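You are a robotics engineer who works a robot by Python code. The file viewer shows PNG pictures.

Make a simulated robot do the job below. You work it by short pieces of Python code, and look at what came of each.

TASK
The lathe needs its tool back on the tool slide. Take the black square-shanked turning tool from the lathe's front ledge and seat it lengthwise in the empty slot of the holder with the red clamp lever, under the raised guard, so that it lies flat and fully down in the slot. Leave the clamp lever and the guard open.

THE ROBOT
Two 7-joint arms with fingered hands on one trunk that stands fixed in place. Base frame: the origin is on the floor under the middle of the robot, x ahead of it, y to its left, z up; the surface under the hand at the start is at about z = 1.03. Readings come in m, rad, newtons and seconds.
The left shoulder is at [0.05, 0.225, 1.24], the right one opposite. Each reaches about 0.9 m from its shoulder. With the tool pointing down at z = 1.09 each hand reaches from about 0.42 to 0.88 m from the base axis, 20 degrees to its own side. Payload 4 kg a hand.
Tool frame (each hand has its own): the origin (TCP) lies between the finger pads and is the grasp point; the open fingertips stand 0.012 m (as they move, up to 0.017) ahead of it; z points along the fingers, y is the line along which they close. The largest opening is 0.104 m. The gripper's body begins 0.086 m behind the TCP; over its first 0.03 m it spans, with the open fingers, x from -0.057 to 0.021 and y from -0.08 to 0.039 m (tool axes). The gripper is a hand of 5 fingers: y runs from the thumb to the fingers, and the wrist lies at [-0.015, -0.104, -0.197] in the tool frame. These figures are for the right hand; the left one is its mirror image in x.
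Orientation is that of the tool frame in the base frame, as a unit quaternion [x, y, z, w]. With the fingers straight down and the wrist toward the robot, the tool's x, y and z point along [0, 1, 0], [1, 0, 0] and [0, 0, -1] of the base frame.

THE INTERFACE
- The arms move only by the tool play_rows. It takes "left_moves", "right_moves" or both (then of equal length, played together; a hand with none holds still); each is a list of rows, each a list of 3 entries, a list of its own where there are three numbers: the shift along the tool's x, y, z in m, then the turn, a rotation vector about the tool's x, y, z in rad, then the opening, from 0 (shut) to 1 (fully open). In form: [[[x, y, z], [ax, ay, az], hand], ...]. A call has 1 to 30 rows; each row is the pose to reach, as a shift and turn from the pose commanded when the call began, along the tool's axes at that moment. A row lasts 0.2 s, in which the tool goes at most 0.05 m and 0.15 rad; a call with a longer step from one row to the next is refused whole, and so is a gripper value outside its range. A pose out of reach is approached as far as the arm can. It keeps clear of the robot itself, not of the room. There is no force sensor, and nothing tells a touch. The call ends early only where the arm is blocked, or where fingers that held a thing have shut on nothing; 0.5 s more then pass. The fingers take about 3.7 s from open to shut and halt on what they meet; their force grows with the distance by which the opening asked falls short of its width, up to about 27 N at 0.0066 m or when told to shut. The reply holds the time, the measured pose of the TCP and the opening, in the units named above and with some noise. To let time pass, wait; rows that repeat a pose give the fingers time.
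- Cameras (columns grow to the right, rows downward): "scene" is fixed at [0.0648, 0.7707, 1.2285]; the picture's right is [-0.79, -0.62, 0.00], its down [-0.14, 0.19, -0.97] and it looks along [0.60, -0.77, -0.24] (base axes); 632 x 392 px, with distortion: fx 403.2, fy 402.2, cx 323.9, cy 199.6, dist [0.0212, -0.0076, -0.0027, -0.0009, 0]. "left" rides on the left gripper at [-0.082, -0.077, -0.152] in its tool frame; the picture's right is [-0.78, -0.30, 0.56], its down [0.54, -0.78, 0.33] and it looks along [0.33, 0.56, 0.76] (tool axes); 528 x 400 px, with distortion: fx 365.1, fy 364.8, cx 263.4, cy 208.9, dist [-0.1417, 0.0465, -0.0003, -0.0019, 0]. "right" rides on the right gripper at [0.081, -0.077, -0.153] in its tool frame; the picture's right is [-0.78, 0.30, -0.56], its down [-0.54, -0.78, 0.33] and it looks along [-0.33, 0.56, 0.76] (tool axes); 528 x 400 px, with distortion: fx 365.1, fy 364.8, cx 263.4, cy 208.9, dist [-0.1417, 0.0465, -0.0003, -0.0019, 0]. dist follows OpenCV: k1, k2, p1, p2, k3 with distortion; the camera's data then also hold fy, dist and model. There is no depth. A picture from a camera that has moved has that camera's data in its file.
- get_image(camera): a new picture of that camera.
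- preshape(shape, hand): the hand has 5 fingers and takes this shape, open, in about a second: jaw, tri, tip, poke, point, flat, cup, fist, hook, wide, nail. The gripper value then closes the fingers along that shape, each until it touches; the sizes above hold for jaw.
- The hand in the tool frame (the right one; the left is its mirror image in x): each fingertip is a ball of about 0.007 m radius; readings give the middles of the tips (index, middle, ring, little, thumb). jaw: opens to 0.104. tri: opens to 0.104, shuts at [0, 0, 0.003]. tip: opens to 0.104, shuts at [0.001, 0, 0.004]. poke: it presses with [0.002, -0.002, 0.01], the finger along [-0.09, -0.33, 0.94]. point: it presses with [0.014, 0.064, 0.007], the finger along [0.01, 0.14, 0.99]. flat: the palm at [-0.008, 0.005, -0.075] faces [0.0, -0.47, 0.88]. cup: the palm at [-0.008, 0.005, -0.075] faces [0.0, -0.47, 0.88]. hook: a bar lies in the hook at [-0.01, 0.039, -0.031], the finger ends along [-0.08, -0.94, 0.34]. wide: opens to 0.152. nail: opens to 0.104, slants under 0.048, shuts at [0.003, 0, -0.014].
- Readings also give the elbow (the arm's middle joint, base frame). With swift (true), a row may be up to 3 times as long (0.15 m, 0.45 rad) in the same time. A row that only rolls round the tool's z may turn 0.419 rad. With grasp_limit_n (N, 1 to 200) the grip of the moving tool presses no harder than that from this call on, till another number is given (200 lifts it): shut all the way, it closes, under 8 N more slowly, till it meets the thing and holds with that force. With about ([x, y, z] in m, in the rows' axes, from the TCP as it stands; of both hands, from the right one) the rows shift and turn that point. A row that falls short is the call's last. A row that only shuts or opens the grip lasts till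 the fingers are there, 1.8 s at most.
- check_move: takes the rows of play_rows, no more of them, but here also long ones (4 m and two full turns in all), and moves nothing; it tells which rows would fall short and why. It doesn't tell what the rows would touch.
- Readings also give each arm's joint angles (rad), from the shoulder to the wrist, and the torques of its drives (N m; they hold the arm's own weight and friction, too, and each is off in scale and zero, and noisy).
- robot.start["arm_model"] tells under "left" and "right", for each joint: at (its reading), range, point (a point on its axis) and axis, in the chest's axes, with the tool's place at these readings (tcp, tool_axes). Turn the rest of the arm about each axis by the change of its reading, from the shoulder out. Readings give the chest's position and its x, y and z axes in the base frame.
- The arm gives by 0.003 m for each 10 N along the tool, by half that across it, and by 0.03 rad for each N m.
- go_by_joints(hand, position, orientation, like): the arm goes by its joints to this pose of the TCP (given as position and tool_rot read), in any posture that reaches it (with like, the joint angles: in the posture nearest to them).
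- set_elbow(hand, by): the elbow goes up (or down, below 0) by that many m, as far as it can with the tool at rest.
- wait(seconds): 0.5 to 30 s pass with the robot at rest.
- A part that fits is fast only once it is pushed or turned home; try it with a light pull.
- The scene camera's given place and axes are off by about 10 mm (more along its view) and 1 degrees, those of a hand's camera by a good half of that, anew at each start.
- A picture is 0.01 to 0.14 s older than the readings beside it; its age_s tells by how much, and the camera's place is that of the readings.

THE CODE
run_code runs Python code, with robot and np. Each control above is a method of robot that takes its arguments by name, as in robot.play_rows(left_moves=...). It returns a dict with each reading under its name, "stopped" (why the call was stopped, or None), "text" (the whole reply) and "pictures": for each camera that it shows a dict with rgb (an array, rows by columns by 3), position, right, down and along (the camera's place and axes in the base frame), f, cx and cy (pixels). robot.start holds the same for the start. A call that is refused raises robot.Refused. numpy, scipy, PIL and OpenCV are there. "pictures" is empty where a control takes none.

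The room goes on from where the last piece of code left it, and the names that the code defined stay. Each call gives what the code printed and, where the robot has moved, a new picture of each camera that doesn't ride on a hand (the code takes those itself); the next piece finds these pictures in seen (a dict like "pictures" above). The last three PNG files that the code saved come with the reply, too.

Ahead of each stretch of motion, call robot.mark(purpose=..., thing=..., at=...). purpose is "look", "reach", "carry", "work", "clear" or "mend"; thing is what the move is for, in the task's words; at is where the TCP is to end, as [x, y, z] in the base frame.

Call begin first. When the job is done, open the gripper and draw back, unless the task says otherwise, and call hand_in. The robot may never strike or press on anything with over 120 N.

Request:
begin()

```text
The code runs in /workdir/runs/start0.
time: 0.0
left_position: [0.4076, 0.2181, 1.2957]
left_tool_rot: [0.661, 0.75, -0.001, 0.001]
left_opening: 0.1034
left_shape: jaw
left_fingertips: [[-0.0058, 0.0576, 0.0032], [0.0112, 0.0595, 0.0041], [0.0287, 0.0594, 0.0005], [0.0432, 0.057, -0.0195], [0.0002, -0.0594, 0.0018]]
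left_joint angles: [2.096, 0.997, -1.26, 2.159, 1.606, -1.85, 1.251]
left_joint torques: [12.87, -5.16, 6.38, -5.91, -0.54, 0.4, -0.02]
left_elbow: [0.2252, 0.5123, 1.3496]
right_position: [0.5794, -0.1677, 1.2462]
right_tool_rot: [0.662, 0.75, 0.0, 0.0]
right_opening: 0.1038
right_shape: jaw
right_fingertips: [[0.0066, 0.0577, 0.0025], [-0.0112, 0.0588, 0.004], [-0.0283, 0.0598, -0.0001], [-0.0434, 0.0566, -0.0187], [-0.0005, -0.0591, 0.0019]]
right_joint angles: [1.527, 0.623, -0.876, 1.716, 1.1, -1.803, 0.735]
right_joint torques: [13.96, -0.15, 8.2, 0.43, -0.63, 0.55, 0.19]
right_elbow: [0.3464, -0.4183, 1.2416]
chest position: [0.0003, 0.0005, 1.2401]
chest axes: [[1.0, 0.0, 0.0], [0.0, 1.0, 0.0], [0.0, 0.0, 1.0]]
at 0 s; pictures: scene
```

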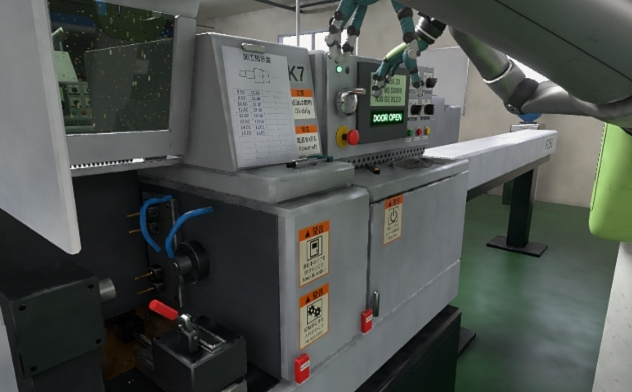

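```python
from PIL import Image
import cv2, json
print(robot.start.keys())
for k,v in robot.start.items():
    if k not in('pictures','text'): print(k, v)
P={}
for c in ['scene','left','right']:
    r=robot.get_image(camera=c)
    p=r['pictures'][c]; P[c]=p
    print(c,{k:v for k,v in p.items() if k!='rgb'})
    Image.fromarray(p['rgb']).resize((p['rgb'].shape[1]*2,p['rgb'].shape[0]*2),Image.LANCZOS).save(c+'.png')
```

```text
dict_keys(['stopped', 'text', 'time', 'left_position', 'left_tool_rot', 'left_opening', 'left_shape', 'left_fingertips', 'left_joint angles', 'left_joint torques', 'left_elbow', 'right_position', 'right_tool_rot', 'right_opening', 'right_shape', 'right_fingertips', 'right_joint angles', 'right_joint torques', 'right_elbow', 'chest position', 'chest axes', 'pictures', 'arm_model'])
stopped None
time 0.0
left_position [0.4076, 0.2181, 1.2957]
left_tool_rot [0.661, 0.75, -0.001, 0.001]
left_opening 0.1034
left_shape jaw
left_fingertips [[-0.0058, 0.0576, 0.0032], [0.0112, 0.0595, 0.0041], [0.0287, 0.0594, 0.0005], [0.0432, 0.057, -0.0195], [0.0002, -0.0594, 0.0018]]
left_joint angles [2.096, 0.997, -1.26, 2.159, 1.606, -1.85, 1.251]
left_joint torques [12.87, -5.16, 6.38, -5.91, -0.54, 0.4, -0.02]
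left_elbow [0.2252, 0.5123, 1.3496]
right_position [0.5794, -0.1677, 1.2462]
right_tool_rot [0.662, 0.75, 0.0, 0.0]
right_opening 0.1038
right_shape jaw
right_fingertips [[0.0066, 0.0577, 0.0025], [-0.0112, 0.0588, 0.004], [-0.0283, 0.0598, -0.0001], [-0.0434, 0.0566, -0.0187], [-0.0005, -0.0591, 0.0019]]
right_joint angles [1.527, 0.623, -0.876, 1.716, 1.1, -1.803, 0.735]
right_joint torques [13.96, -0.15, 8.2, 0.43, -0.63, 0.55, 0.19]
right_elbow [0.3464, -0.4183, 1.2416]
chest position [0.0003, 0.0005, 1.2401]
chest axes [[1.0, 0.0, 0.0], [0.0, 1.0, 0.0], [0.0, 0.0, 1.0]]
arm_model {'left': {'at': [2.09579, 0.99676, -1.2603, 2.15827, 1.605, -1.85022, 1.25158], 'range': [[-1.15192, 2.96706], [-0.40143, 2.56563], [-2.56563, 2.56563], [0.03491, 2.51327], [-2.86234, 2.86234], [-2.00713, 2.00713], [-3.00197, 3.00197]], 'point': [[0.05, 0.155, 0.0], [0.05, 0.225, 0.0], [0.0994, 0.3132, 0.0286], [0.2253, 0.5085, 0.1086], [0.2589, 0.4222, 0.163], [0.3011, 0.2212, 0.2534], [0.334, 0.2253, 0.2094]], 'axis': [[0.0, -1.0, 0.0], [-0.5011, 0.0, 0.8654], [-0.47, -0.8397, -0.2722], [0.6992, -0.1659, -0.6955], [-0.188, 0.8958, -0.4027], [-0.7134, -0.4064, -0.5709], [-0.597, -0.0741, 0.7988]], 'slides': [False, False, False, False, False, False, False], 'tcp': [0.4066, 0.2191, 0.0561], 'tool_axes': [[-0.1245, 0.9922, -0.001], [0.9922, 0.1245, -0.0003], [-0.0001, -0.001, -1.0]]}, 'right': {'at': [1.52629, 0.62273, -0.87668, 1.71548, 1.09991, -1.8024, 0.73478], 'range': [[-1.15192, 2.96706], [-0.40143, 2.56563], [-2.56563, 2.56563], [0.03491, 2.51327], [-2.86234, 2.86234], [-2.00713, 2.00713], [-3.00197, 3.00197]], 'point': [[0.05, -0.155, 0.0], [0.05, -0.225, 0.0], [0.1352, -0.2862, -0.0038], [0.3435, -0.4167, -0.0003], [0.3984, -0.3523, 0.0661], [0.4779, -0.1948, 0.2047], [0.5108, -0.1907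, 0.1608]], 'axis': [[0.0, -1.0, 0.0], [-0.0445, 0.0, -0.999], [0.8115, -0.5833, -0.0361], [-0.3386, -0.5197, 0.7844], [0.3543, 0.7019, 0.6179], [0.6232, -0.6699, 0.4035], [0.5972, 0.0745, -0.7986]], 'slides': [False, False, False, False, False, False, False], 'tcp': [0.5797, -0.167, 0.0075], 'tool_axes': [[-0.1238, 0.9923, 0.0], [0.9923, 0.1238, 0.0], [0.0, 0.0, -1.0]]}}
scene {'position': array([0.0648, 0.7707, 1.2285]), 'right': array([-0.7878, -0.6159,  0.    ]), 'down': array([-0.1448,  0.1853, -0.972 ]), 'along': array([ 0.5986, -0.7657, -0.2352]), 'f': 403.2, 'cx': 323.9, 'cy': 199.6, 'fy': 402.2, 'dist': array([ 0.0212, -0.0076, -0.0027, -0.0009,  0.    ]), 'model': 'radial', 'age_s': 0.095}
left {'position': array([0.3406, 0.1285, 1.4476]), 'right': array([-0.1968, -0.8074, -0.5562]), 'down': array([-0.8378,  0.4331, -0.3325]), 'along': array([ 0.5094,  0.4005, -0.7617]), 'f': 365.1, 'cx': 263.4, 'cy': 208.9, 'fy': 364.8, 'dist': array([-0.1417,  0.0465, -0.0003, -0.0019,  0.    ]), 'model': 'radial', 'age_s': 0.076}
right {'position': array([ 0.4929, -0.0971,  1.3999]), 'right': array([ 0.3909, -0.7333,  0.5564]), 'down': array([-0.7043, -0.6274, -0.3322]), 'along': array([ 0.5926, -0.262 , -0.7616]), 'f': 365.1, 'cx': 263.4, 'cy': 208.9, 'fy': 364.8, 'dist': array([-0.1417,  0.0465, -0.0003, -0.0019,  0.    ]), 'model': 'radial', 'age_s': 0.079}
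at 0 s; pictures: scene.png, left.png, right.png
```

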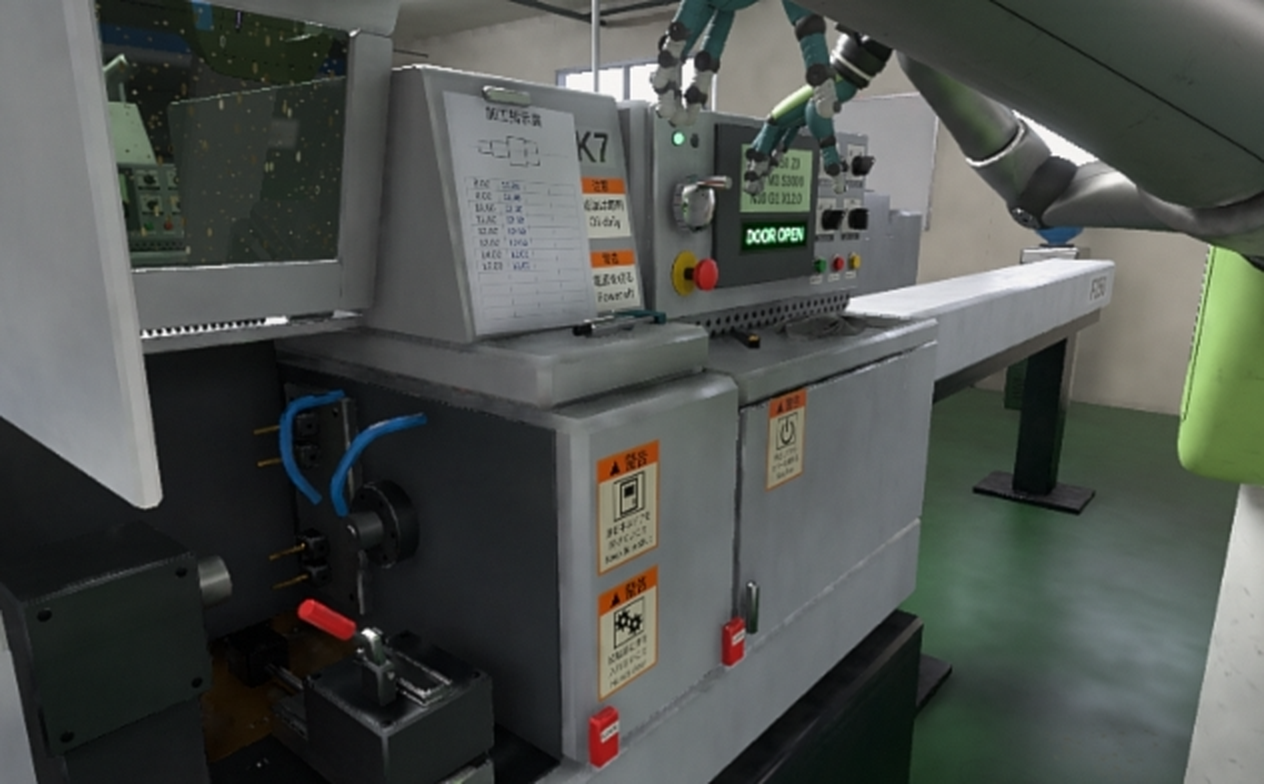

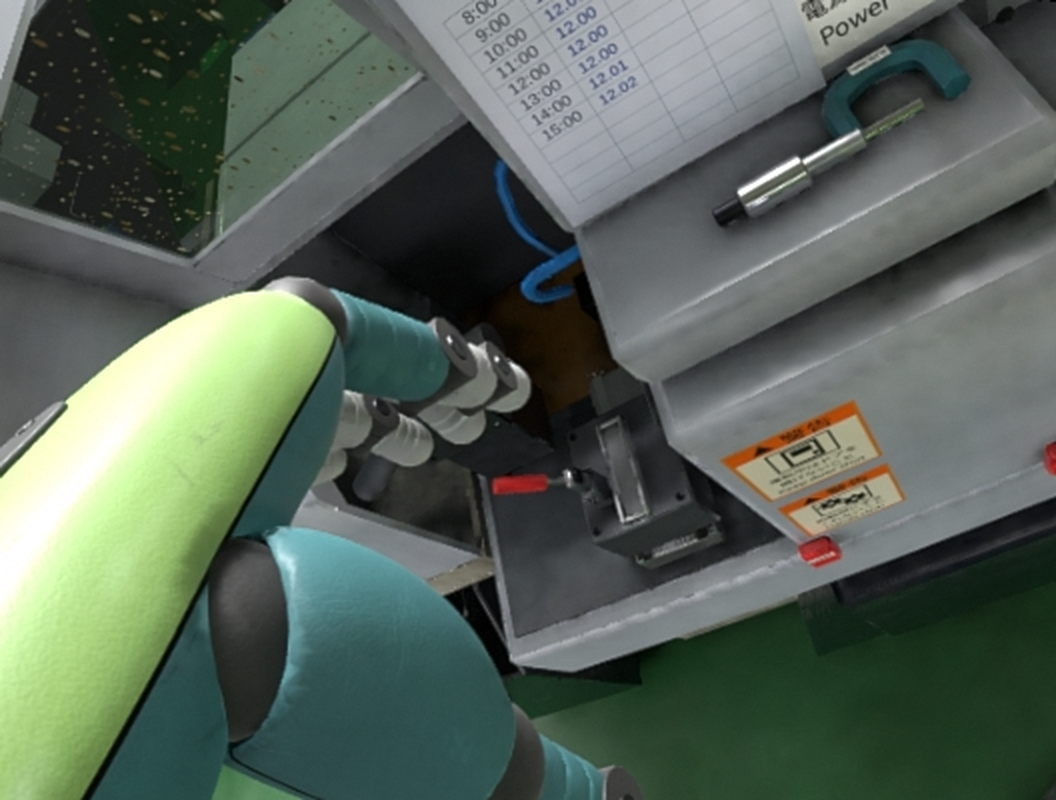

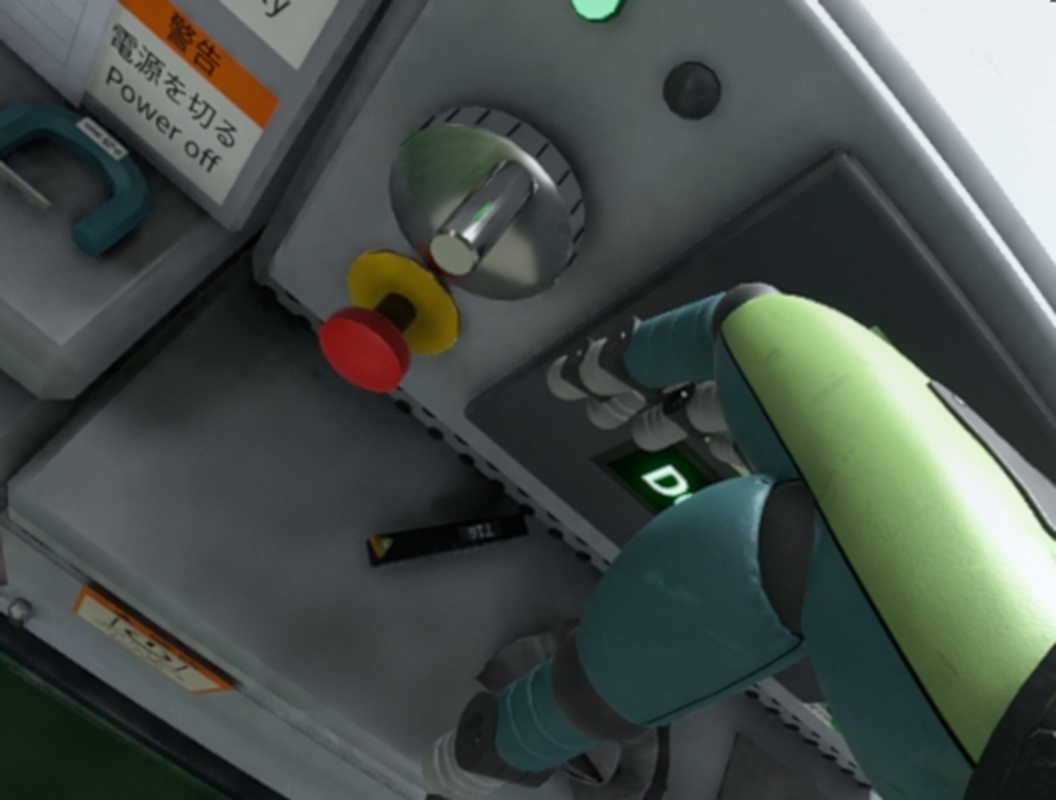

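```python
from scipy.spatial.transform import Rotation as Rot
np.set_printoptions(precision=4,suppress=True,linewidth=160)
def K(p): return np.array([[p['f'],0,p['cx']],[0,p['fy'],p['cy']],[0,0,1.]])
def Rc(p): return np.array([p['right'],p['down'],p['along']]).T
def ray(p,uv):
    n=cv2.undistortPointsIter(np.array([[uv]],float),K(p),np.array(p['dist'],float),None,None,(3,50,1e-9))[0,0]
    d=Rc(p)@np.array([n[0],n[1],1]); return np.array(p['position']),d/np.linalg.norm(d)
def onz(p,uv,z):
    o,d=ray(p,uv); return o+d*(z-o[2])/d[2]
def onplane(p,uv,ax,val):
    o,d=ray(p,uv); return o+d*(val-o[ax])/d[ax]
def proj(p,X):
    X=np.atleast_2d(X); Xc=(X-p['position'])@np.linalg.inv(Rc(p)).T
    return cv2.projectPoints(Xc.astype(float),np.zeros(3),np.zeros(3),K(p),np.array(p['dist'],float))[0][:,0]
def tri(*obs):
    A=np.zeros((3,3));b=np.zeros(3);rs=[ray(p,uv) for p,uv in obs]
    for o,d in rs:
        M=np.eye(3)-np.outer(d,d);A+=M;b+=M@o
    X=np.linalg.solve(A,b)
    return X,[float(np.linalg.norm(np.cross(X-o,d))) for o,d in rs]
from PIL import ImageDraw
def crop(p,box,s,name,gamma=1.0,grid=10,pts=None):
    rgb=p['rgb'] if isinstance(p,dict) else p
    x0,y0,x1,y1=box
    a=(255*(np.clip(rgb[y0:y1,x0:x1],0,255)/255.)**gamma).astype(np.uint8)
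    im=Image.fromarray(a).resize(((x1-x0)*s,(y1-y0)*s),Image.BICUBIC)
    d=ImageDraw.Draw(im)
    if grid:
        for x in range(-(-x0//grid)*grid,x1,grid):
            X=(x-x0+.5)*s; d.line([X,0,X,8],fill=(255,255,0)); d.text((X+2,8),str(x),fill=(255,255,0))
        for y in range(-(-y0//grid)*grid,y1,grid):
            Y=(y-y0+.5)*s; d.line([0,Y,8,Y],fill=(255,255,0)); d.text((10,Y-5),str(y),fill=(255,255,0))
    if pts is not None:
        for u,v in pts:
            X=(u-x0+.5)*s;Y=(v-y0+.5)*s; d.ellipse([X-2,Y-2,X+2,Y+2],outline=(255,0,255))
    im.save(name)
def avg(cam,n=8):
    ps=[robot.get_image(camera=cam)['pictures'][cam] for i in range(n)]
    p=dict(ps[0]); p['rgb']=np.mean([q['rgb'].astype(float) for q in ps],0)
    for k in ['position','right','down','along']: p[k]=np.mean([q[k] for q in ps],0)
    return p
S0=avg('scene');L0=avg('left');R0=avg('right')
crop(S0,(130,280,260,392),8,'a.png',0.6)
crop(L0,(230,170,380,300),8,'b.png',0.6)
crop(R0,(160,220,300,320),8,'c.png',0.6)
```

```text
at 0 s; pictures: a.png, b.png, c.png
```

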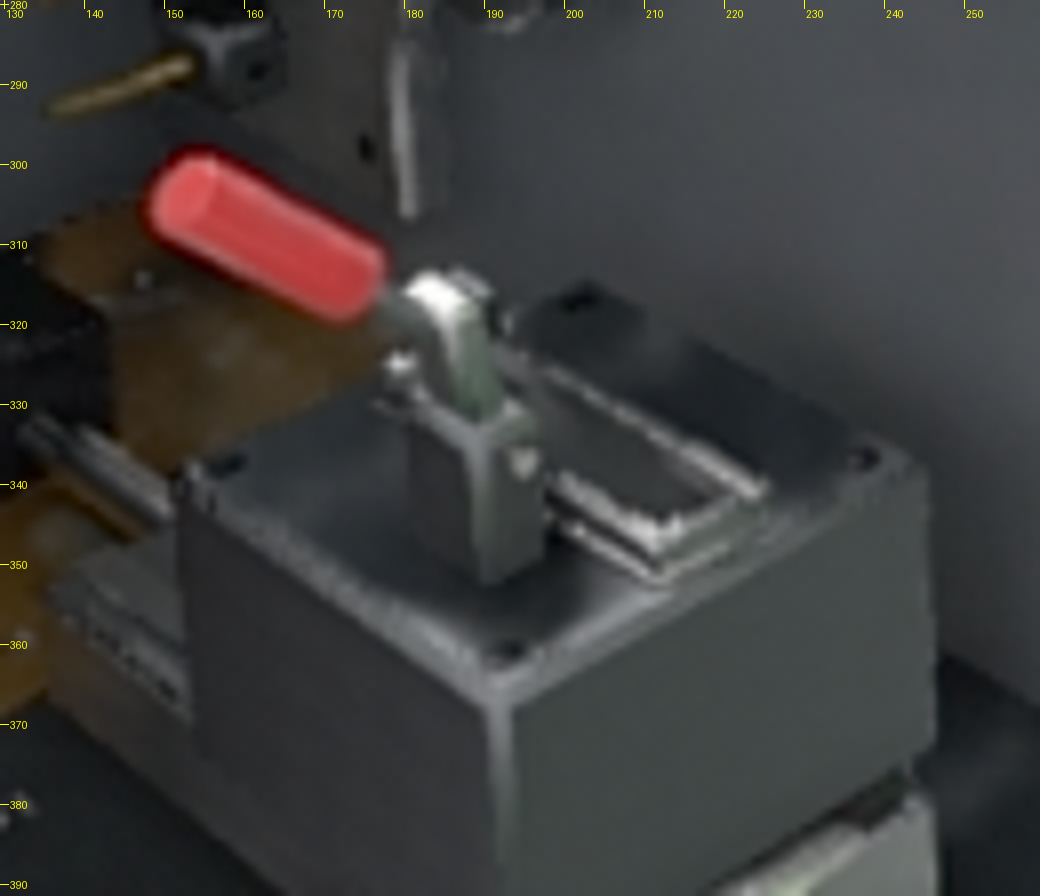

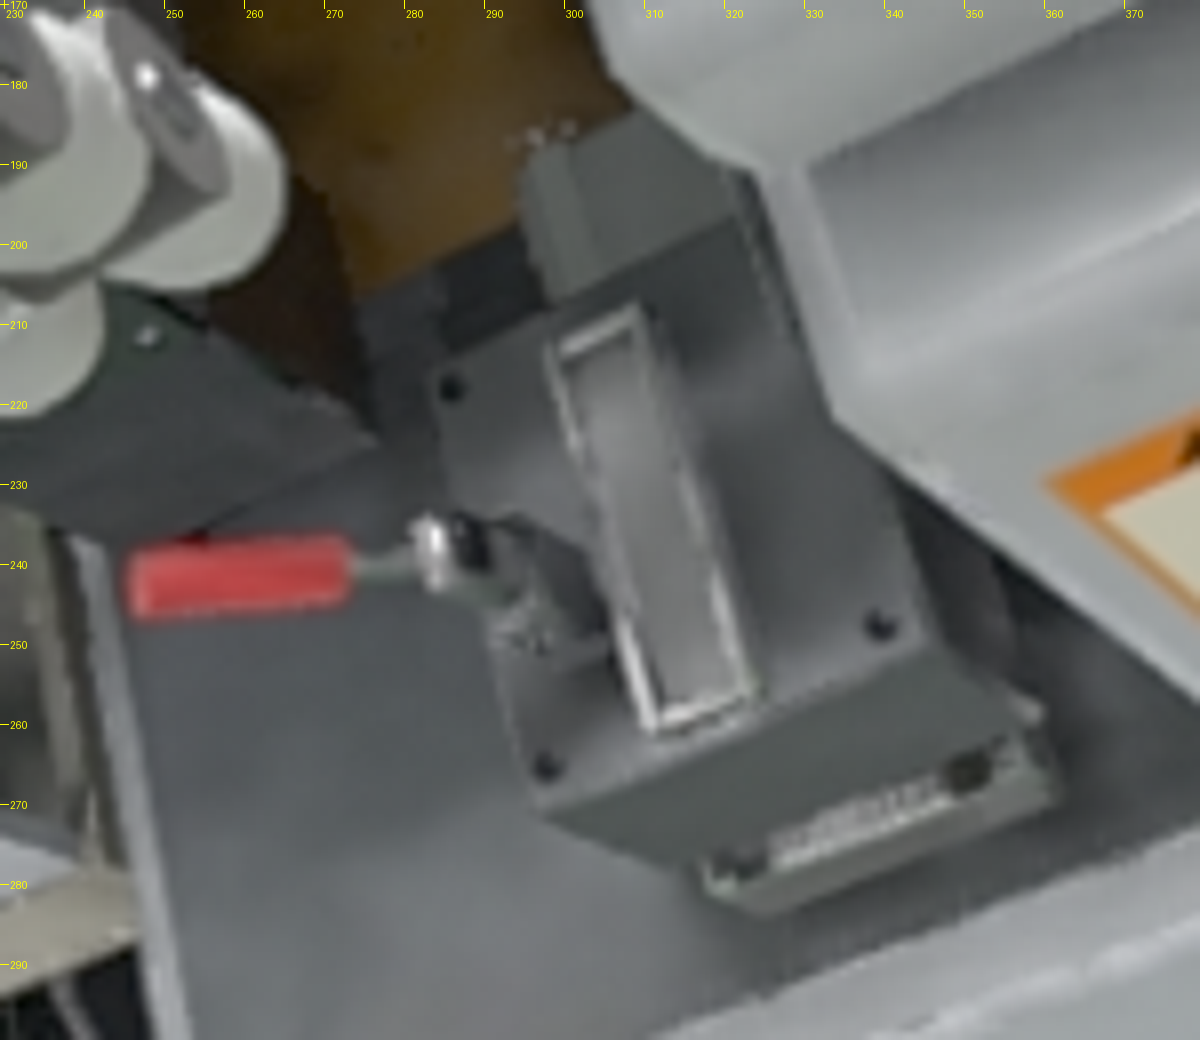

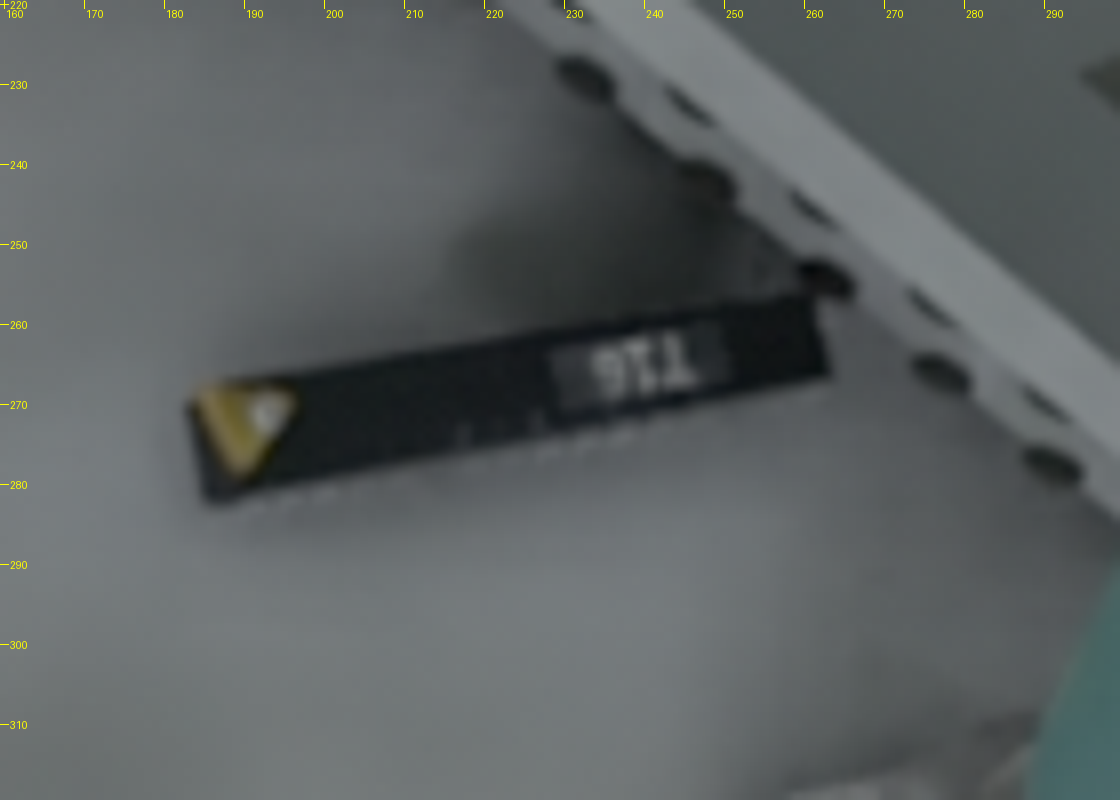

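```python
for n,s,l in [('hole near-left',(193,360.5),(297.7,265.5)),('hole near right',(237.5,336.5),(339.5,247.7)),('hole far left',(157.7,337.5),(285.7,218)),('slot near left',(211.5,347),(311,260.5)),('slot near right',(225,340.5),(323.7,255.5)),('red tip',(152.5,303.3),(246.5,242.5)),('red base',(174.5,315),(272,240.5)),('cam',(184,316),(283.5,237.5))]:
    print(n,*tri((S0,s),(L0,l)))
crop(S0,(330,130,480,200),8,'a.png',0.7)
crop(S0,(260,130,380,220),8,'b.png',0.7)
crop(R0,(0,0,528,400),2,'c.png',0.6,50)
```

```text
hole near-left [0.6155 0.4267 0.7935] [0.0032090628714342806, 0.0032090628714344445]
hole near right [0.615  0.3294 0.7913] [0.0032533356592712743, 0.003253335659271247]
hole far left [0.7312 0.4252 0.7923] [0.002318406919207054, 0.002318406919206967]
slot near left [0.6102 0.3913 0.803 ] [0.003623624289631136, 0.003623624289631164]
slot near right [0.6094 0.3625 0.8017] [0.003460596812427317, 0.0034605968124272455]
red tip [0.6541 0.4677 0.9066] [0.0022131730407217746, 0.0022131730407215795]
red base [0.6536 0.4317 0.8695] [0.002292254227773698, 0.0022922542277736117]
cam [0.6557 0.4121 0.8575] [0.003201751228084528, 0.003201751228084584]
at 0 s; pictures: a.png, b.png, c.png
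```

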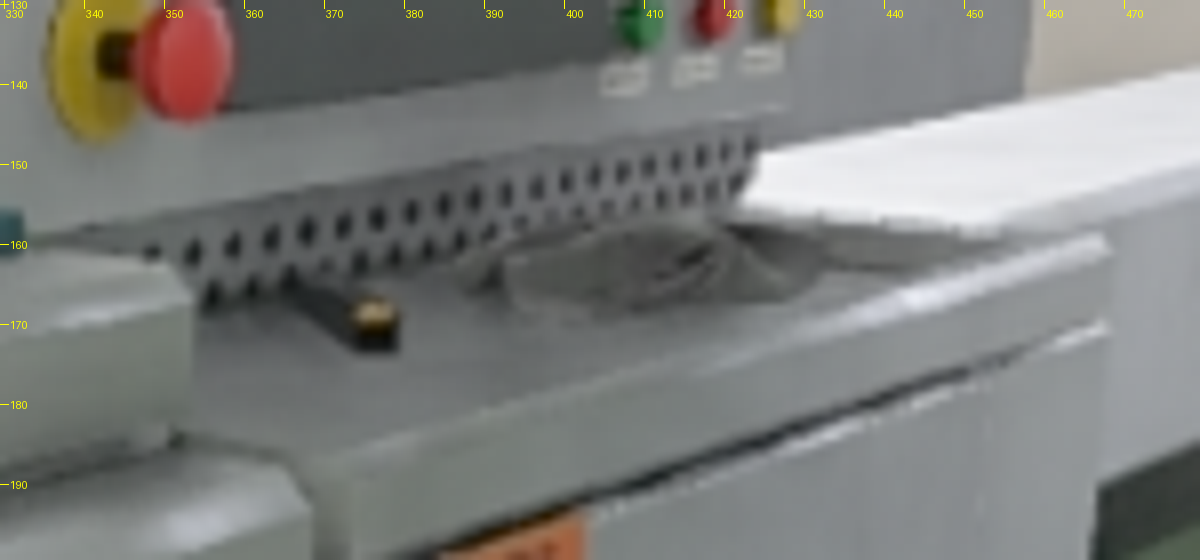

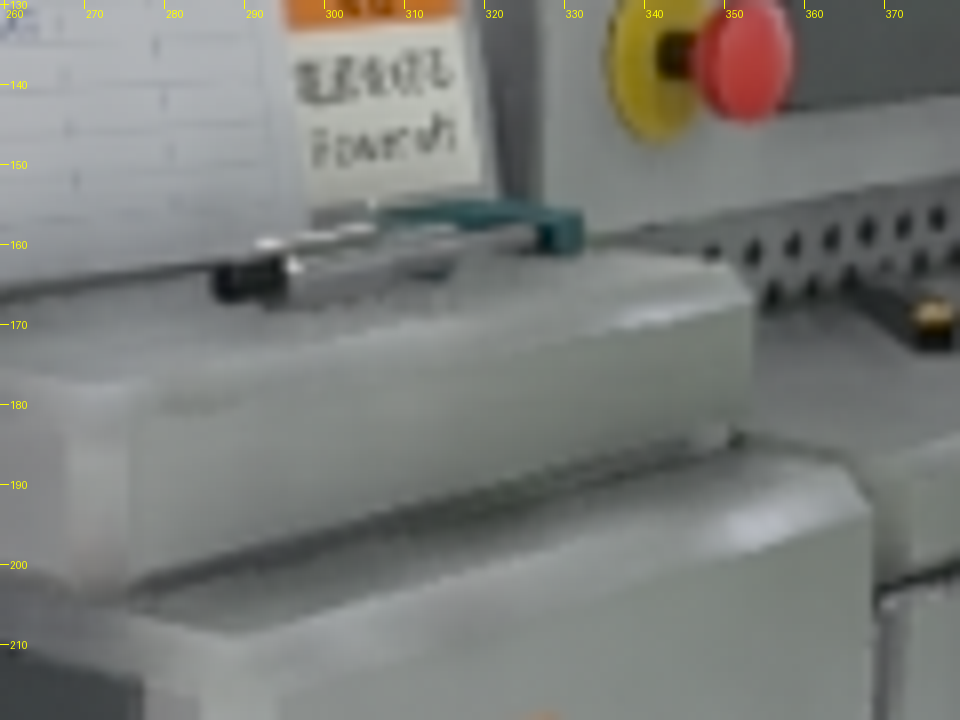

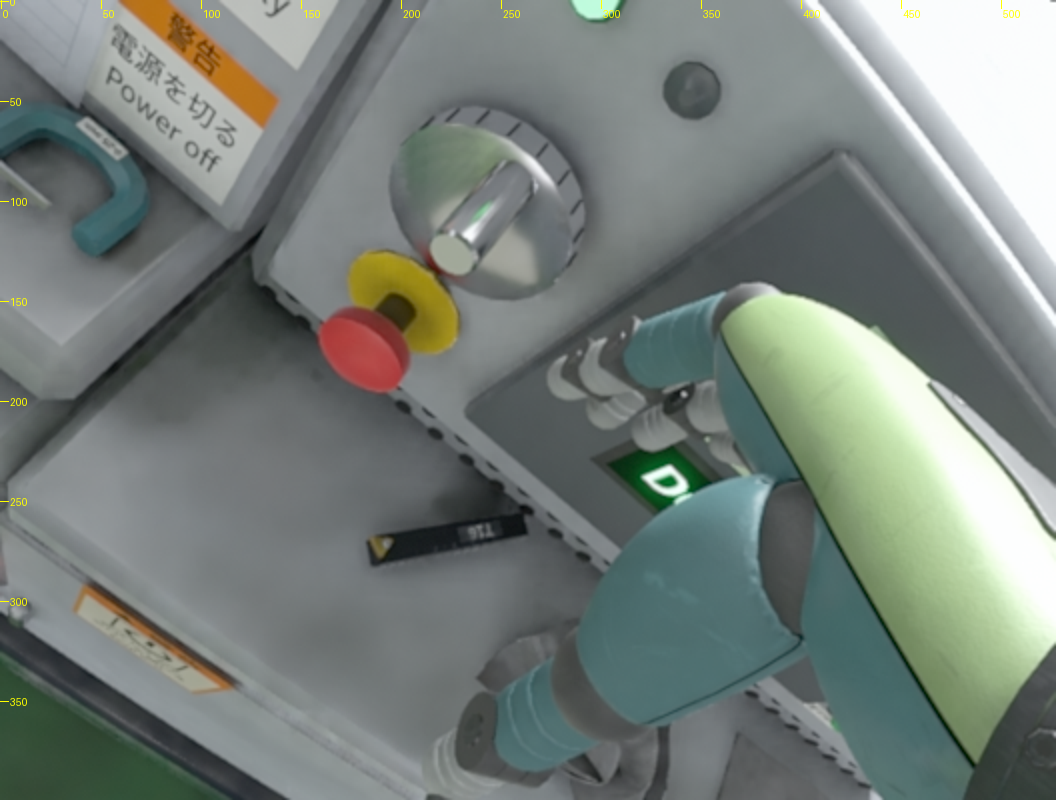

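```python
for n,s,l in [('insert',(376,168.5),(189.5,272)),('tool back',(366.5,165.5),(262,261.5)),('estop',(353.5,137),(181,175)),('handle tip',(364,91),(226,127)),('green lamp',(339,69),(297,-2)),('black lamp',(347.5,70.5),(346,45)),('microm anvil',(329.5,158.5),(44,119)),('label br',(319.5,152.3),(110.5,102)),('panel bl',(358,143.5),(234,206)),('panel tl',(357,62),(421,77))]:
    print(n,*tri((S0,s),(R0,l)))
print('anvil LR',tri((L0,(478,42)),(R0,(44,119))))
print('anvil LS',tri((L0,(478,42)),(S0,(329.5,158.5))))
print('label bl LR',tri((L0,(411,36)),(R0,(45,44))))
for z in (1.03,1.04,1.046,1.055):
    print(z,[onz(R0,uv,z) for uv in [(184,268),(187,280.5),(261,256.3),(263,266.5)]])
crop(L0,(0,0,528,400),2,'c.png',0.6,50)
crop(S0,(0,0,632,392),2,'b.png',0.6,50)
```

```text
insert [ 0.6335 -0.1818  1.0518] [0.005036629950110384, 0.0050366299501103905]
tool back [ 0.7046 -0.2512  1.0445] [0.00247737026570393, 0.002477370265704215]
estop [ 0.6599 -0.1099  1.142 ] [0.004123651476752797, 0.004123651476752762]
handle tip [ 0.6271 -0.1067  1.2564] [0.0025565388007362496, 0.0025565388007361177]
green lamp [ 0.6876 -0.0881  1.3076] [0.0008499131243413218, 0.0008499131243412902]
black lamp [ 0.6882 -0.1248  1.3074] [0.000652130756571873, 0.0006521307565714688]
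microm anvil [0.6456 0.0089 1.0988] [0.0020201073940806277, 0.0020201073940805596]
label br [ 0.6976 -0.0184  1.1072] [0.0018838532093628073, 0.0018838532093628116]
panel bl [ 0.685  -0.168   1.1194] [0.005272191523447677, 0.005272191523447735]
panel tl [ 0.6837 -0.1625  1.3296] [0.00044540802785138965, 0.000445408027851132]
anvil LR (array([0.6433, 0.0083, 1.0952]), [0.0058505681148306, 0.005850568114830633])
anvil LS (array([0.6393, 0.0089, 1.0965]), [0.003694222047834725, 0.0036942220478347336])
label bl LR (array([0.7023, 0.0613, 1.098 ]), [0.005361491232043527, 0.00536149123204341])
1.03 [array([ 0.6473, -0.1774,  1.03  ]), array([ 0.6378, -0.1877,  1.03  ]), array([ 0.7209, -0.2522,  1.03  ]), array([ 0.7111, -0.2608,  1.03  ])]
1.04 [array([ 0.6431, -0.1753,  1.04  ]), array([ 0.6339, -0.1852,  1.04  ]), array([ 0.7147, -0.248 ,  1.04  ]), array([ 0.7052, -0.2564,  1.04  ])]
1.046 [array([ 0.6406, -0.174 ,  1.046 ]), array([ 0.6315, -0.1838,  1.046 ]), array([ 0.711 , -0.2454,  1.046 ]), array([ 0.7016, -0.2537,  1.046 ])]
1.055 [array([ 0.6369, -0.172 ,  1.055 ]), array([ 0.628 , -0.1816,  1.055 ]), array([ 0.7055, -0.2417,  1.055 ]), array([ 0.6963, -0.2498,  1.055 ])]
at 0 s; pictures: c.png, b.png
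```

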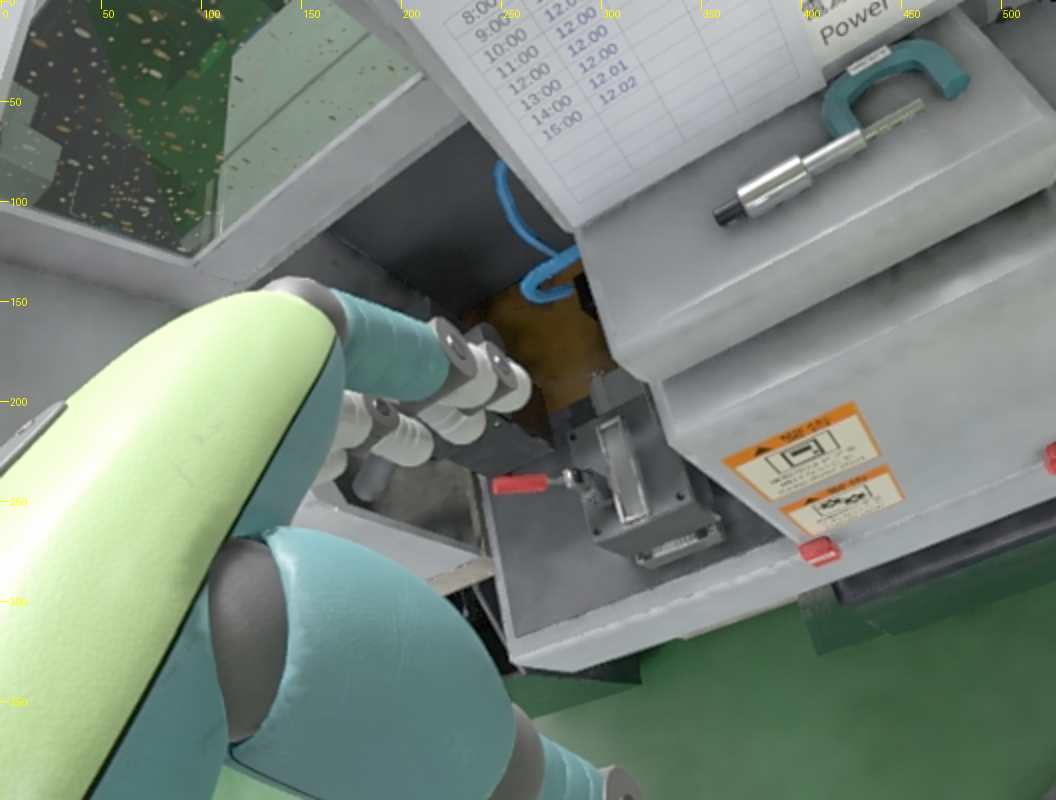

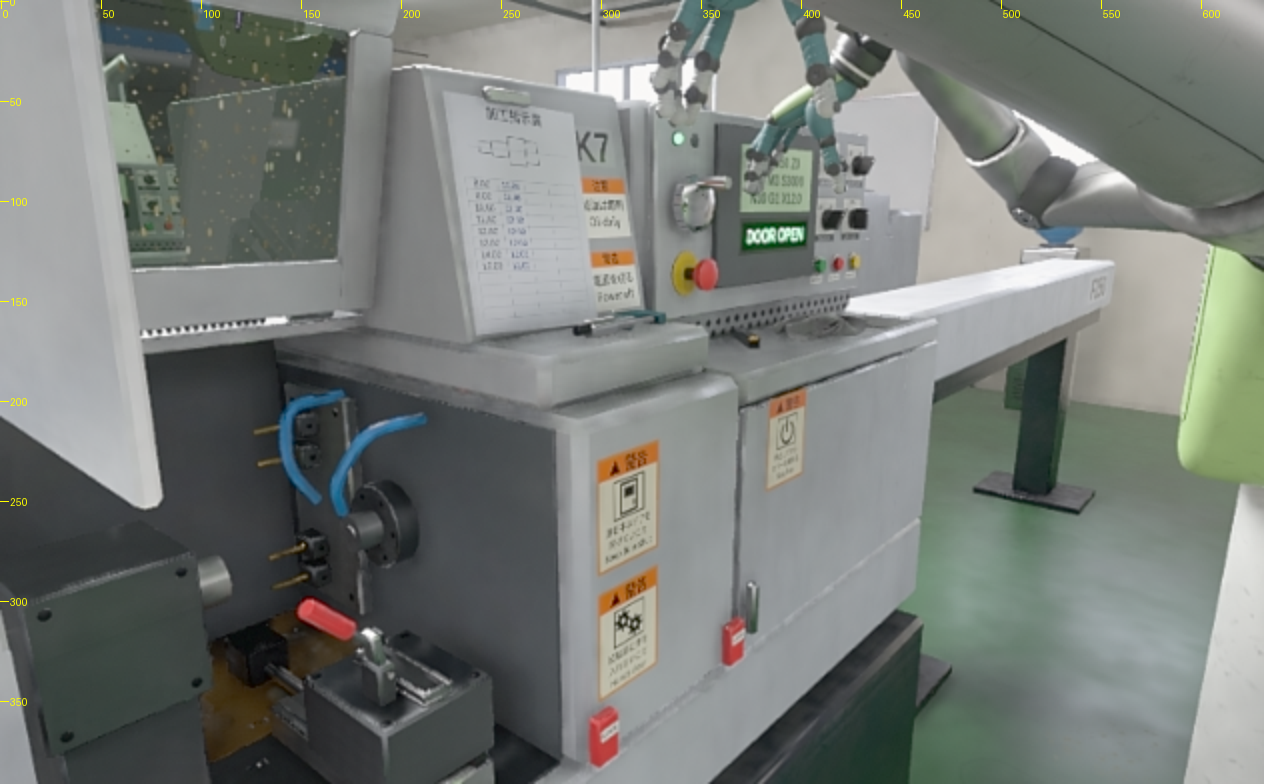

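```python
for n,s,l in [('warn1 tl',(298.5,230),(360.5,229.7)),('warn1 tr',(329.5,219.5),(427,200.5)),('warn1 bl',(300,287),(385,251)),('warn2 br',(328,332),(452,249)),('red tag1',(302,368),(410,276)),
 ('corner headstock top',(283,211),(336,220)),('cover bl',(236,171),(290,115)),('upper ledge corner',(272,179),(312,176)),('thimble end',(287.5,165),(359,108)),('guard glass br',(168,130),(209,37)),('tail hole',(90.5,286),(235,190))]:
    print(n,*tri((S0,s),(L0,l)))
print('ledge front edge',[onz(R0,uv,1.035) for uv in [(8,247),(100,315),(210,385),(60,193),(120,135)]])
print('rag',[onz(R0,uv,1.035) for uv in [(239,337),(255,320),(285,315),(280,390),(333,370)]])
print('vent bottom',[onz(R0,uv,1.035) for uv in [(232,232),(262,258),(291,282)]])
print('panel bottom',[onplane(R0,uv,0,0.688) for uv in [(135,140),(232,220),(298,275)]])
print('slot corners L', [onz(L0,uv,0.802) for uv in [(310.5,261),(324.2,256),(309.5,207.2),(297.8,212.3)]])
print('wall bottom', [onplane(S0,uv,1,0.27) for uv in [(278,215),(281,378),(140,180),(246,360)]])
print('guard', [onplane(S0,uv,1,0.62) for uv in [(79,250),(47,0),(0,210)]])
print('guard L', [onplane(L0,uv,1,0.62) for uv in [(95,130),(0,103),(0,125),(120,150)]])
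```

```text
warn1 tl [0.5425 0.2318 0.9944] [0.003359170521400776, 0.0033591705214009726]
warn1 tr [0.5408 0.1378 0.9935] [0.0035519341263840864, 0.0035519341263841224]
warn1 bl [0.541  0.2319 0.8791] [0.0030861221333297897, 0.0030861221333299124]
warn2 br [0.5425 0.1397 0.736 ] [0.0033914618381152514, 0.0033914618381154452]
red tag1 [0.5342 0.2352 0.7042] [0.004302543069963167, 0.004302543069963189]
corner headstock top [0.5572 0.2521 1.031 ] [0.0072958935377339, 0.007295893537733966]
cover bl [0.6988 0.2441 1.0911] [0.002800030378192201, 0.0028000303781919806]
upper ledge corner [0.5951 0.2446 1.0865] [0.0038502568245490326, 0.0038502568245490955]
thimble end [0.6394 0.1562 1.0989] [0.0024178413014623087, 0.0024178413014623256]
guard glass br [0.8489 0.2965 1.1712] [0.0005729850338709064, 0.000572985033871043]
tail hole [0.8053 0.4908 0.8931] [0.014447801731819391, 0.014447801731819348]
ledge front edge [array([ 0.5599, -0.0326,  1.035 ]), array([ 0.5574, -0.1333,  1.035 ]), array([ 0.5582, -0.2648,  1.035 ]), array([ 0.6287, -0.0317,  1.035 ]), array([ 0.7244, -0.032 ,  1.035 ])]
rag [array([ 0.6178, -0.2706,  1.035 ]), array([ 0.6453, -0.2796,  1.035 ]), array([ 0.6734, -0.314 ,  1.035 ]), array([ 0.5931, -0.3467,  1.035 ]), array([ 0.651 , -0.4121,  1.035 ])]
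vent bottom [array([ 0.7188, -0.2019,  1.035 ]), array([ 0.7168, -0.2523,  1.035 ]), array([ 0.7158, -0.3034,  1.035 ])]
panel bottom [array([ 0.688 , -0.0566,  1.1023]), array([ 0.688 , -0.1762,  1.1024]), array([ 0.688 , -0.2708,  1.1007])]
slot corners L [array([0.6068, 0.3906, 0.802 ]), array([0.6047, 0.3595, 0.802 ]), array([0.7202, 0.3588, 0.802 ]), array([0.7221, 0.3879, 0.802 ])]
wall bottom [array([0.5613, 0.27  , 1.0304]), array([0.5652, 0.27  , 0.6891]), array([1.0383, 0.27  , 1.0378]), array([0.6698, 0.27  , 0.6847])]
guard [array([0.4931, 0.62  , 1.0836]), array([0.4768, 0.62  , 1.3102]), array([0.7408, 0.62  , 1.0835])]
guard L [array([0.905 , 0.62  , 1.1463]), array([0.8499, 0.62  , 1.3235]), array([0.8054, 0.62  , 1.3146]), array([0.8875, 0.62  , 1.0841])]
at 0 s; pictures: none, as the robot has not moved
```

```python
print('post',[onz(S0,uv,0.7925) for uv in [(190,352.5),(197.5,349),(181,346)]])
def state(n=6):
    rs=[robot.get_image(camera='scene') for i in range(n)]
    return rs
rs=state()
print(rs[0].keys())
def pose_of(rs,h):
    return np.mean([r[h+'_position'] for r in rs],0), Rot.from_quat([r[h+'_tool_rot'] for r in rs]).mean()
try:
    CMD={h:pose_of(rs,h) for h in('left','right')}
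    print(np.std([r['left_position'] for r in rs],0))
except Exception as e:
    print(e); CMD={h:pose_of([robot.start],h) for h in('left','right')}
print({h:(CMD[h][0],CMD[h][1].as_quat()) for h in CMD})
def ori(yaw_x_deg,lean_deg=0,roll_deg=0):
    # tool x along base yaw; z down; lean>0 tilts the wrist toward +x of tool
    a=np.radians(yaw_x_deg); x=np.array([np.cos(a),np.sin(a),0]); z=np.array([0,0,-1.]); y=np.cross(z,x)
    R=Rot.from_matrix(np.array([x,y,z]).T)
    return R*Rot.from_rotvec([np.radians(roll_deg),0,0])*Rot.from_rotvec([0,-np.radians(lean_deg),0])
def rows(h,poses,start=None):
    p0,R0_=start or CMD[h]
    return [[R0_.inv().apply(np.array(p)-p0).tolist(),(R0_.inv()*R).as_rotvec().tolist(),float(g)] for p,R,g in poses]
print(ori(134.6,35).apply([-0.015,-0.104,-0.197]))
def chk(h,poses):
    r=robot.check_move(**{h+'_moves':rows(h,poses)}); print(r['text'])
chk('right',[([0.45,0.2,1.1],ori(170,0),1),([0.63,0.377,0.81],ori(180,30),1)])
chk('right',[([0.62,-0.17,1.10],ori(134.6,35),1),([0.648,-0.191,1.043],ori(134.6,35),1),([0.6,-0.118,1.043],ori(90,35),1),([0.45,-0.45,1.2],ori(90,0),1)])
chk('left',[([0.5,-0.1,1.2],ori(90,-10),1),([0.6,-0.185,1.043],ori(90,-10),1),([0.45,0.1,1.15],ori(60,-10),1),([0.45,0.377,1.0],ori(0,-10),1),([0.628,0.377,0.86],ori(0,-10),1),([0.628,0.377,0.805],ori(0,-10),1)])
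```

```text
post [array([0.6452, 0.4159, 0.7925]), array([0.6436, 0.4014, 0.7925]), array([0.6754, 0.4143, 0.7925])]
dict_keys(['stopped', 'text', 'taken', 'pictures'])
'left_position'
{'left': (array([0.4076, 0.2181, 1.2957]), array([ 0.6612,  0.7502, -0.001 ,  0.001 ])), 'right': (array([ 0.5794, -0.1677,  1.2462]), array([0.6618, 0.7497, 0.    , 0.    ]))}
[-0.1448 -0.0013  0.17  ]
right hand would fall short: row 2 (row 2: joint 2 at its end (1 is at the shoulder); short by 0.132 m and 0.192 rad; no clear posture reaches the last pose from here)
right fingertips at the last pose, as now bent (base frame): [[0.627, 0.436, 0.806], [0.642, 0.437, 0.813], [0.655, 0.437, 0.825], [0.658, 0.435, 0.849], [0.631, 0.319, 0.81]]
every row is in reach
right fingertips at the last pose, as now bent (base frame): [[0.508, -0.443, 1.198], [0.509, -0.46, 1.197], [0.509, -0.477, 1.201], [0.507, -0.492, 1.22], [0.391, -0.449, 1.199]]
left hand would fall short: row 2, 3 (row 2: the arm would meet the other arm; short by 0.071 m and 0.0 rad; another posture of the arm reaches the last pose)
left fingertips at the last pose, as now bent (base frame): [[0.622, 0.321, 0.802], [0.638, 0.32, 0.803], [0.655, 0.319, 0.81], [0.666, 0.322, 0.832], [0.627, 0.438, 0.804]]
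at 0 s; pictures: scene
```

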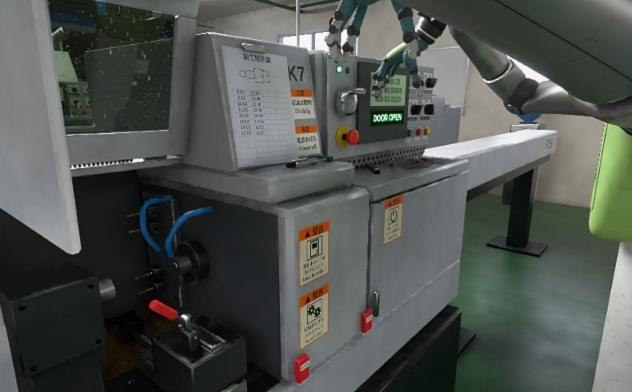

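```python
robot.mark(purpose='reach',thing='black turning tool',at=[0.65,-0.193,1.043])
r=robot.preshape(shape='tip',hand='right'); print(r['text'])
R0b=avg('right'); S0b=avg('scene')
crop(R0b,(0,0,528,400),2,'a.png',0.7,50)
crop(S0b,(350,10,460,110),8,'b.png',0.7)
```

```text
time: 0.9
left_position: [0.4076, 0.2181, 1.2957]
left_tool_rot: [0.662, 0.749, -0.001, 0.0]
left_opening: 0.1034
left_shape: jaw
left_fingertips: [[-0.0058, 0.0576, 0.0032], [0.0112, 0.0595, 0.0041], [0.0287, 0.0594, 0.0005], [0.0432, 0.057, -0.0195], [0.0002, -0.0594, 0.0018]]
left_joint angles: [2.096, 0.997, -1.26, 2.159, 1.606, -1.85, 1.251]
left_joint torques: [13.25, -4.91, 6.27, -5.78, -0.53, 0.38, 0.04]
left_elbow: [0.2252, 0.5123, 1.3496]
right_position: [0.5794, -0.1677, 1.2462]
right_tool_rot: [0.662, 0.75, 0.0, 0.0]
right_opening: 0.0986
right_shape: tip
right_fingertips: [[0.0004, 0.0583, 0.002], [-0.0088, -0.0044, -0.0413], [-0.025, -0.0069, -0.0524], [-0.0372, -0.0095, -0.0548], [-0.0005, -0.0591, 0.0019]]
right_joint angles: [1.527, 0.623, -0.876, 1.716, 1.1, -1.803, 0.735]
right_joint torques: [14.61, 1.04, 7.88, 0.23, -0.63, 0.39, 0.11]
right_elbow: [0.3464, -0.4183, 1.2416]
chest position: [0.0003, 0.0005, 1.2401]
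chest axes: [[1.0, 0.0, 0.0], [0.0, 1.0, 0.0], [0.0, 0.0, 1.0]]
at 1 s; pictures: scene, a.png, b.png
```

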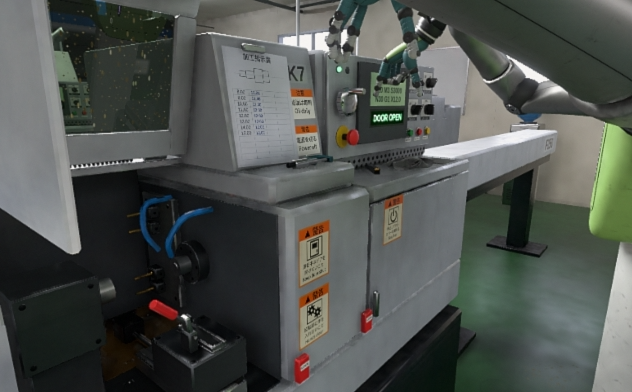

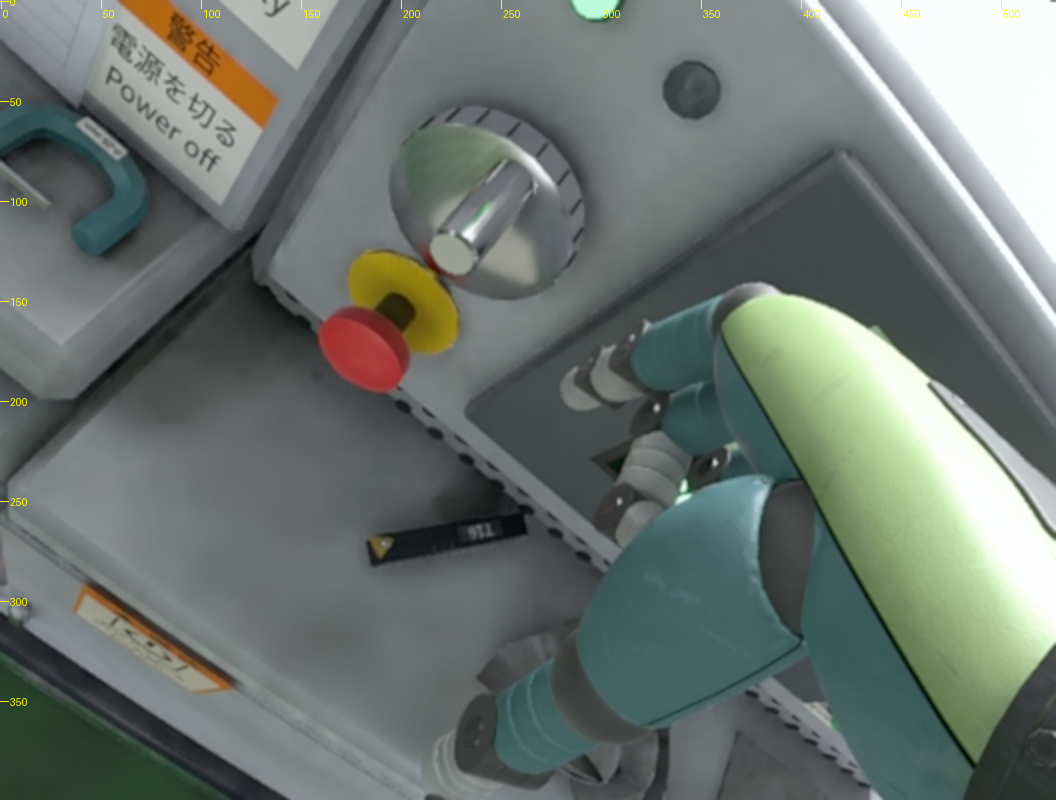

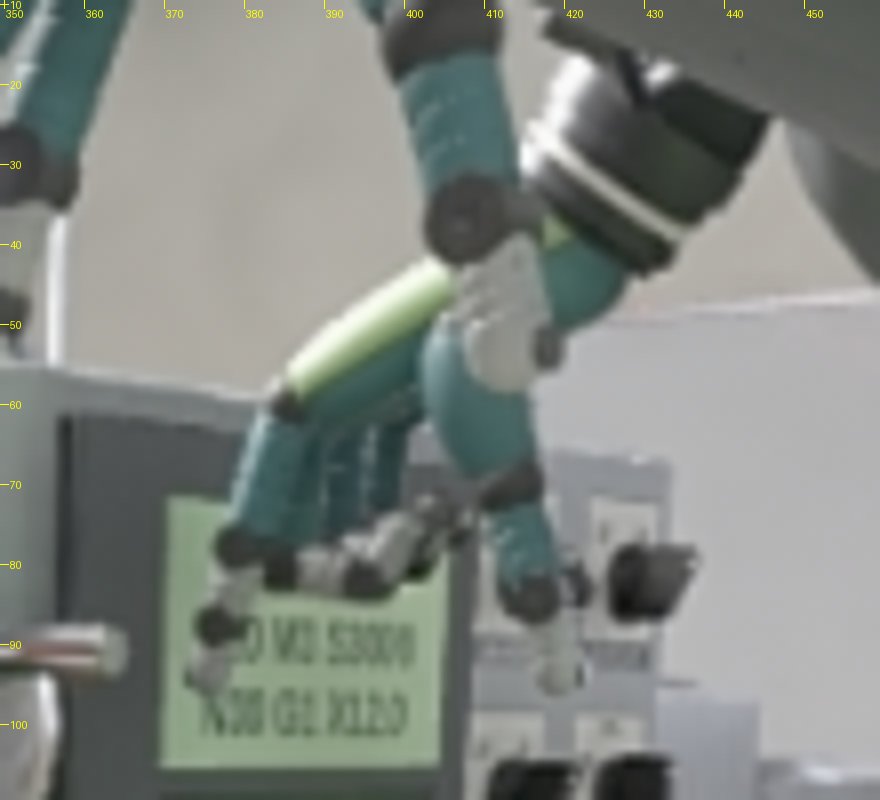

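```python
def T(r,h): return np.array(r[h+'_position']),Rot.from_quat(r[h+'_tool_rot'])
pR,RR=T(r,'right'); pL,RL=T(r,'left'); r_start=r
for n,s,l in [('iMCP',(385.5,60.5),(376,158)),('iPIP',(379,78),(320,177)),('iDIP',(377,87.5),(300,187)),('itip',(375.5,94),(291,194)),('mPIP',(384,80.5),(331,212)),('mDIP',(394.5,81.5),(314,256)),('tMCP',(413,69.5),(300,340)),('tIP',(416,84),(243,368)),('ttip',(419,94),(228,382))]:
    X,e=tri((S0b,s),(R0b,l)); print(n,RR.inv().apply(X-pR),e[0])
print(proj(S0b,pR+RR.apply(r['right_fingertips'])))
print(proj(R0b,pR+RR.apply(r['right_fingertips'])))
print(proj(S0b,pL+RL.apply(r['left_fingertips'])))
print(proj(L0,pL+RL.apply(r['left_fingertips'])))
```

```text
iMCP [ 0.0161  0.0171 -0.0832] 0.003034022508121938
iPIP [ 0.0104  0.035  -0.0423] 0.002514834952033465
iDIP [ 0.0064  0.0422 -0.0197] 0.003227117151950788
itip [ 0.0018  0.048  -0.0039] 0.0033944864100911203
mPIP [-0.005   0.0275 -0.0363] 0.002114434572472682
mDIP [-0.0042  0.0006 -0.0334] 0.003836953241683471
tMCP [ 0.0091 -0.0482 -0.0585] 0.005818130675340238
tIP [ 0.0064 -0.0566 -0.0244] 0.0058446404376164655
ttip [-0.0024 -0.0613 -0.0008] 0.007101142890006595
[[370.8878  95.7218]
 [395.7524  77.7008]
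 [399.2104  73.4015]
 [401.9288  72.6538]
 [414.8396  95.2215]]
[[289.7678 191.4565]
 [329.6929 275.3642]
 [373.2799 292.8271]
 [394.9844 309.6162]
 [222.3288 392.0581]]
[[338.7919  60.6836]
 [332.4737  60.4458]
 [326.8454  56.978 ]
 [323.2546  41.6584]
 [407.9961  54.9061]]
[[243.8707 186.1258]
 [223.1058 199.6259]
 [198.9781 212.8177]
 [159.7977 217.8864]
 [302.5145 391.4029]]
at 1 s; pictures: none, as the robot has not moved
```

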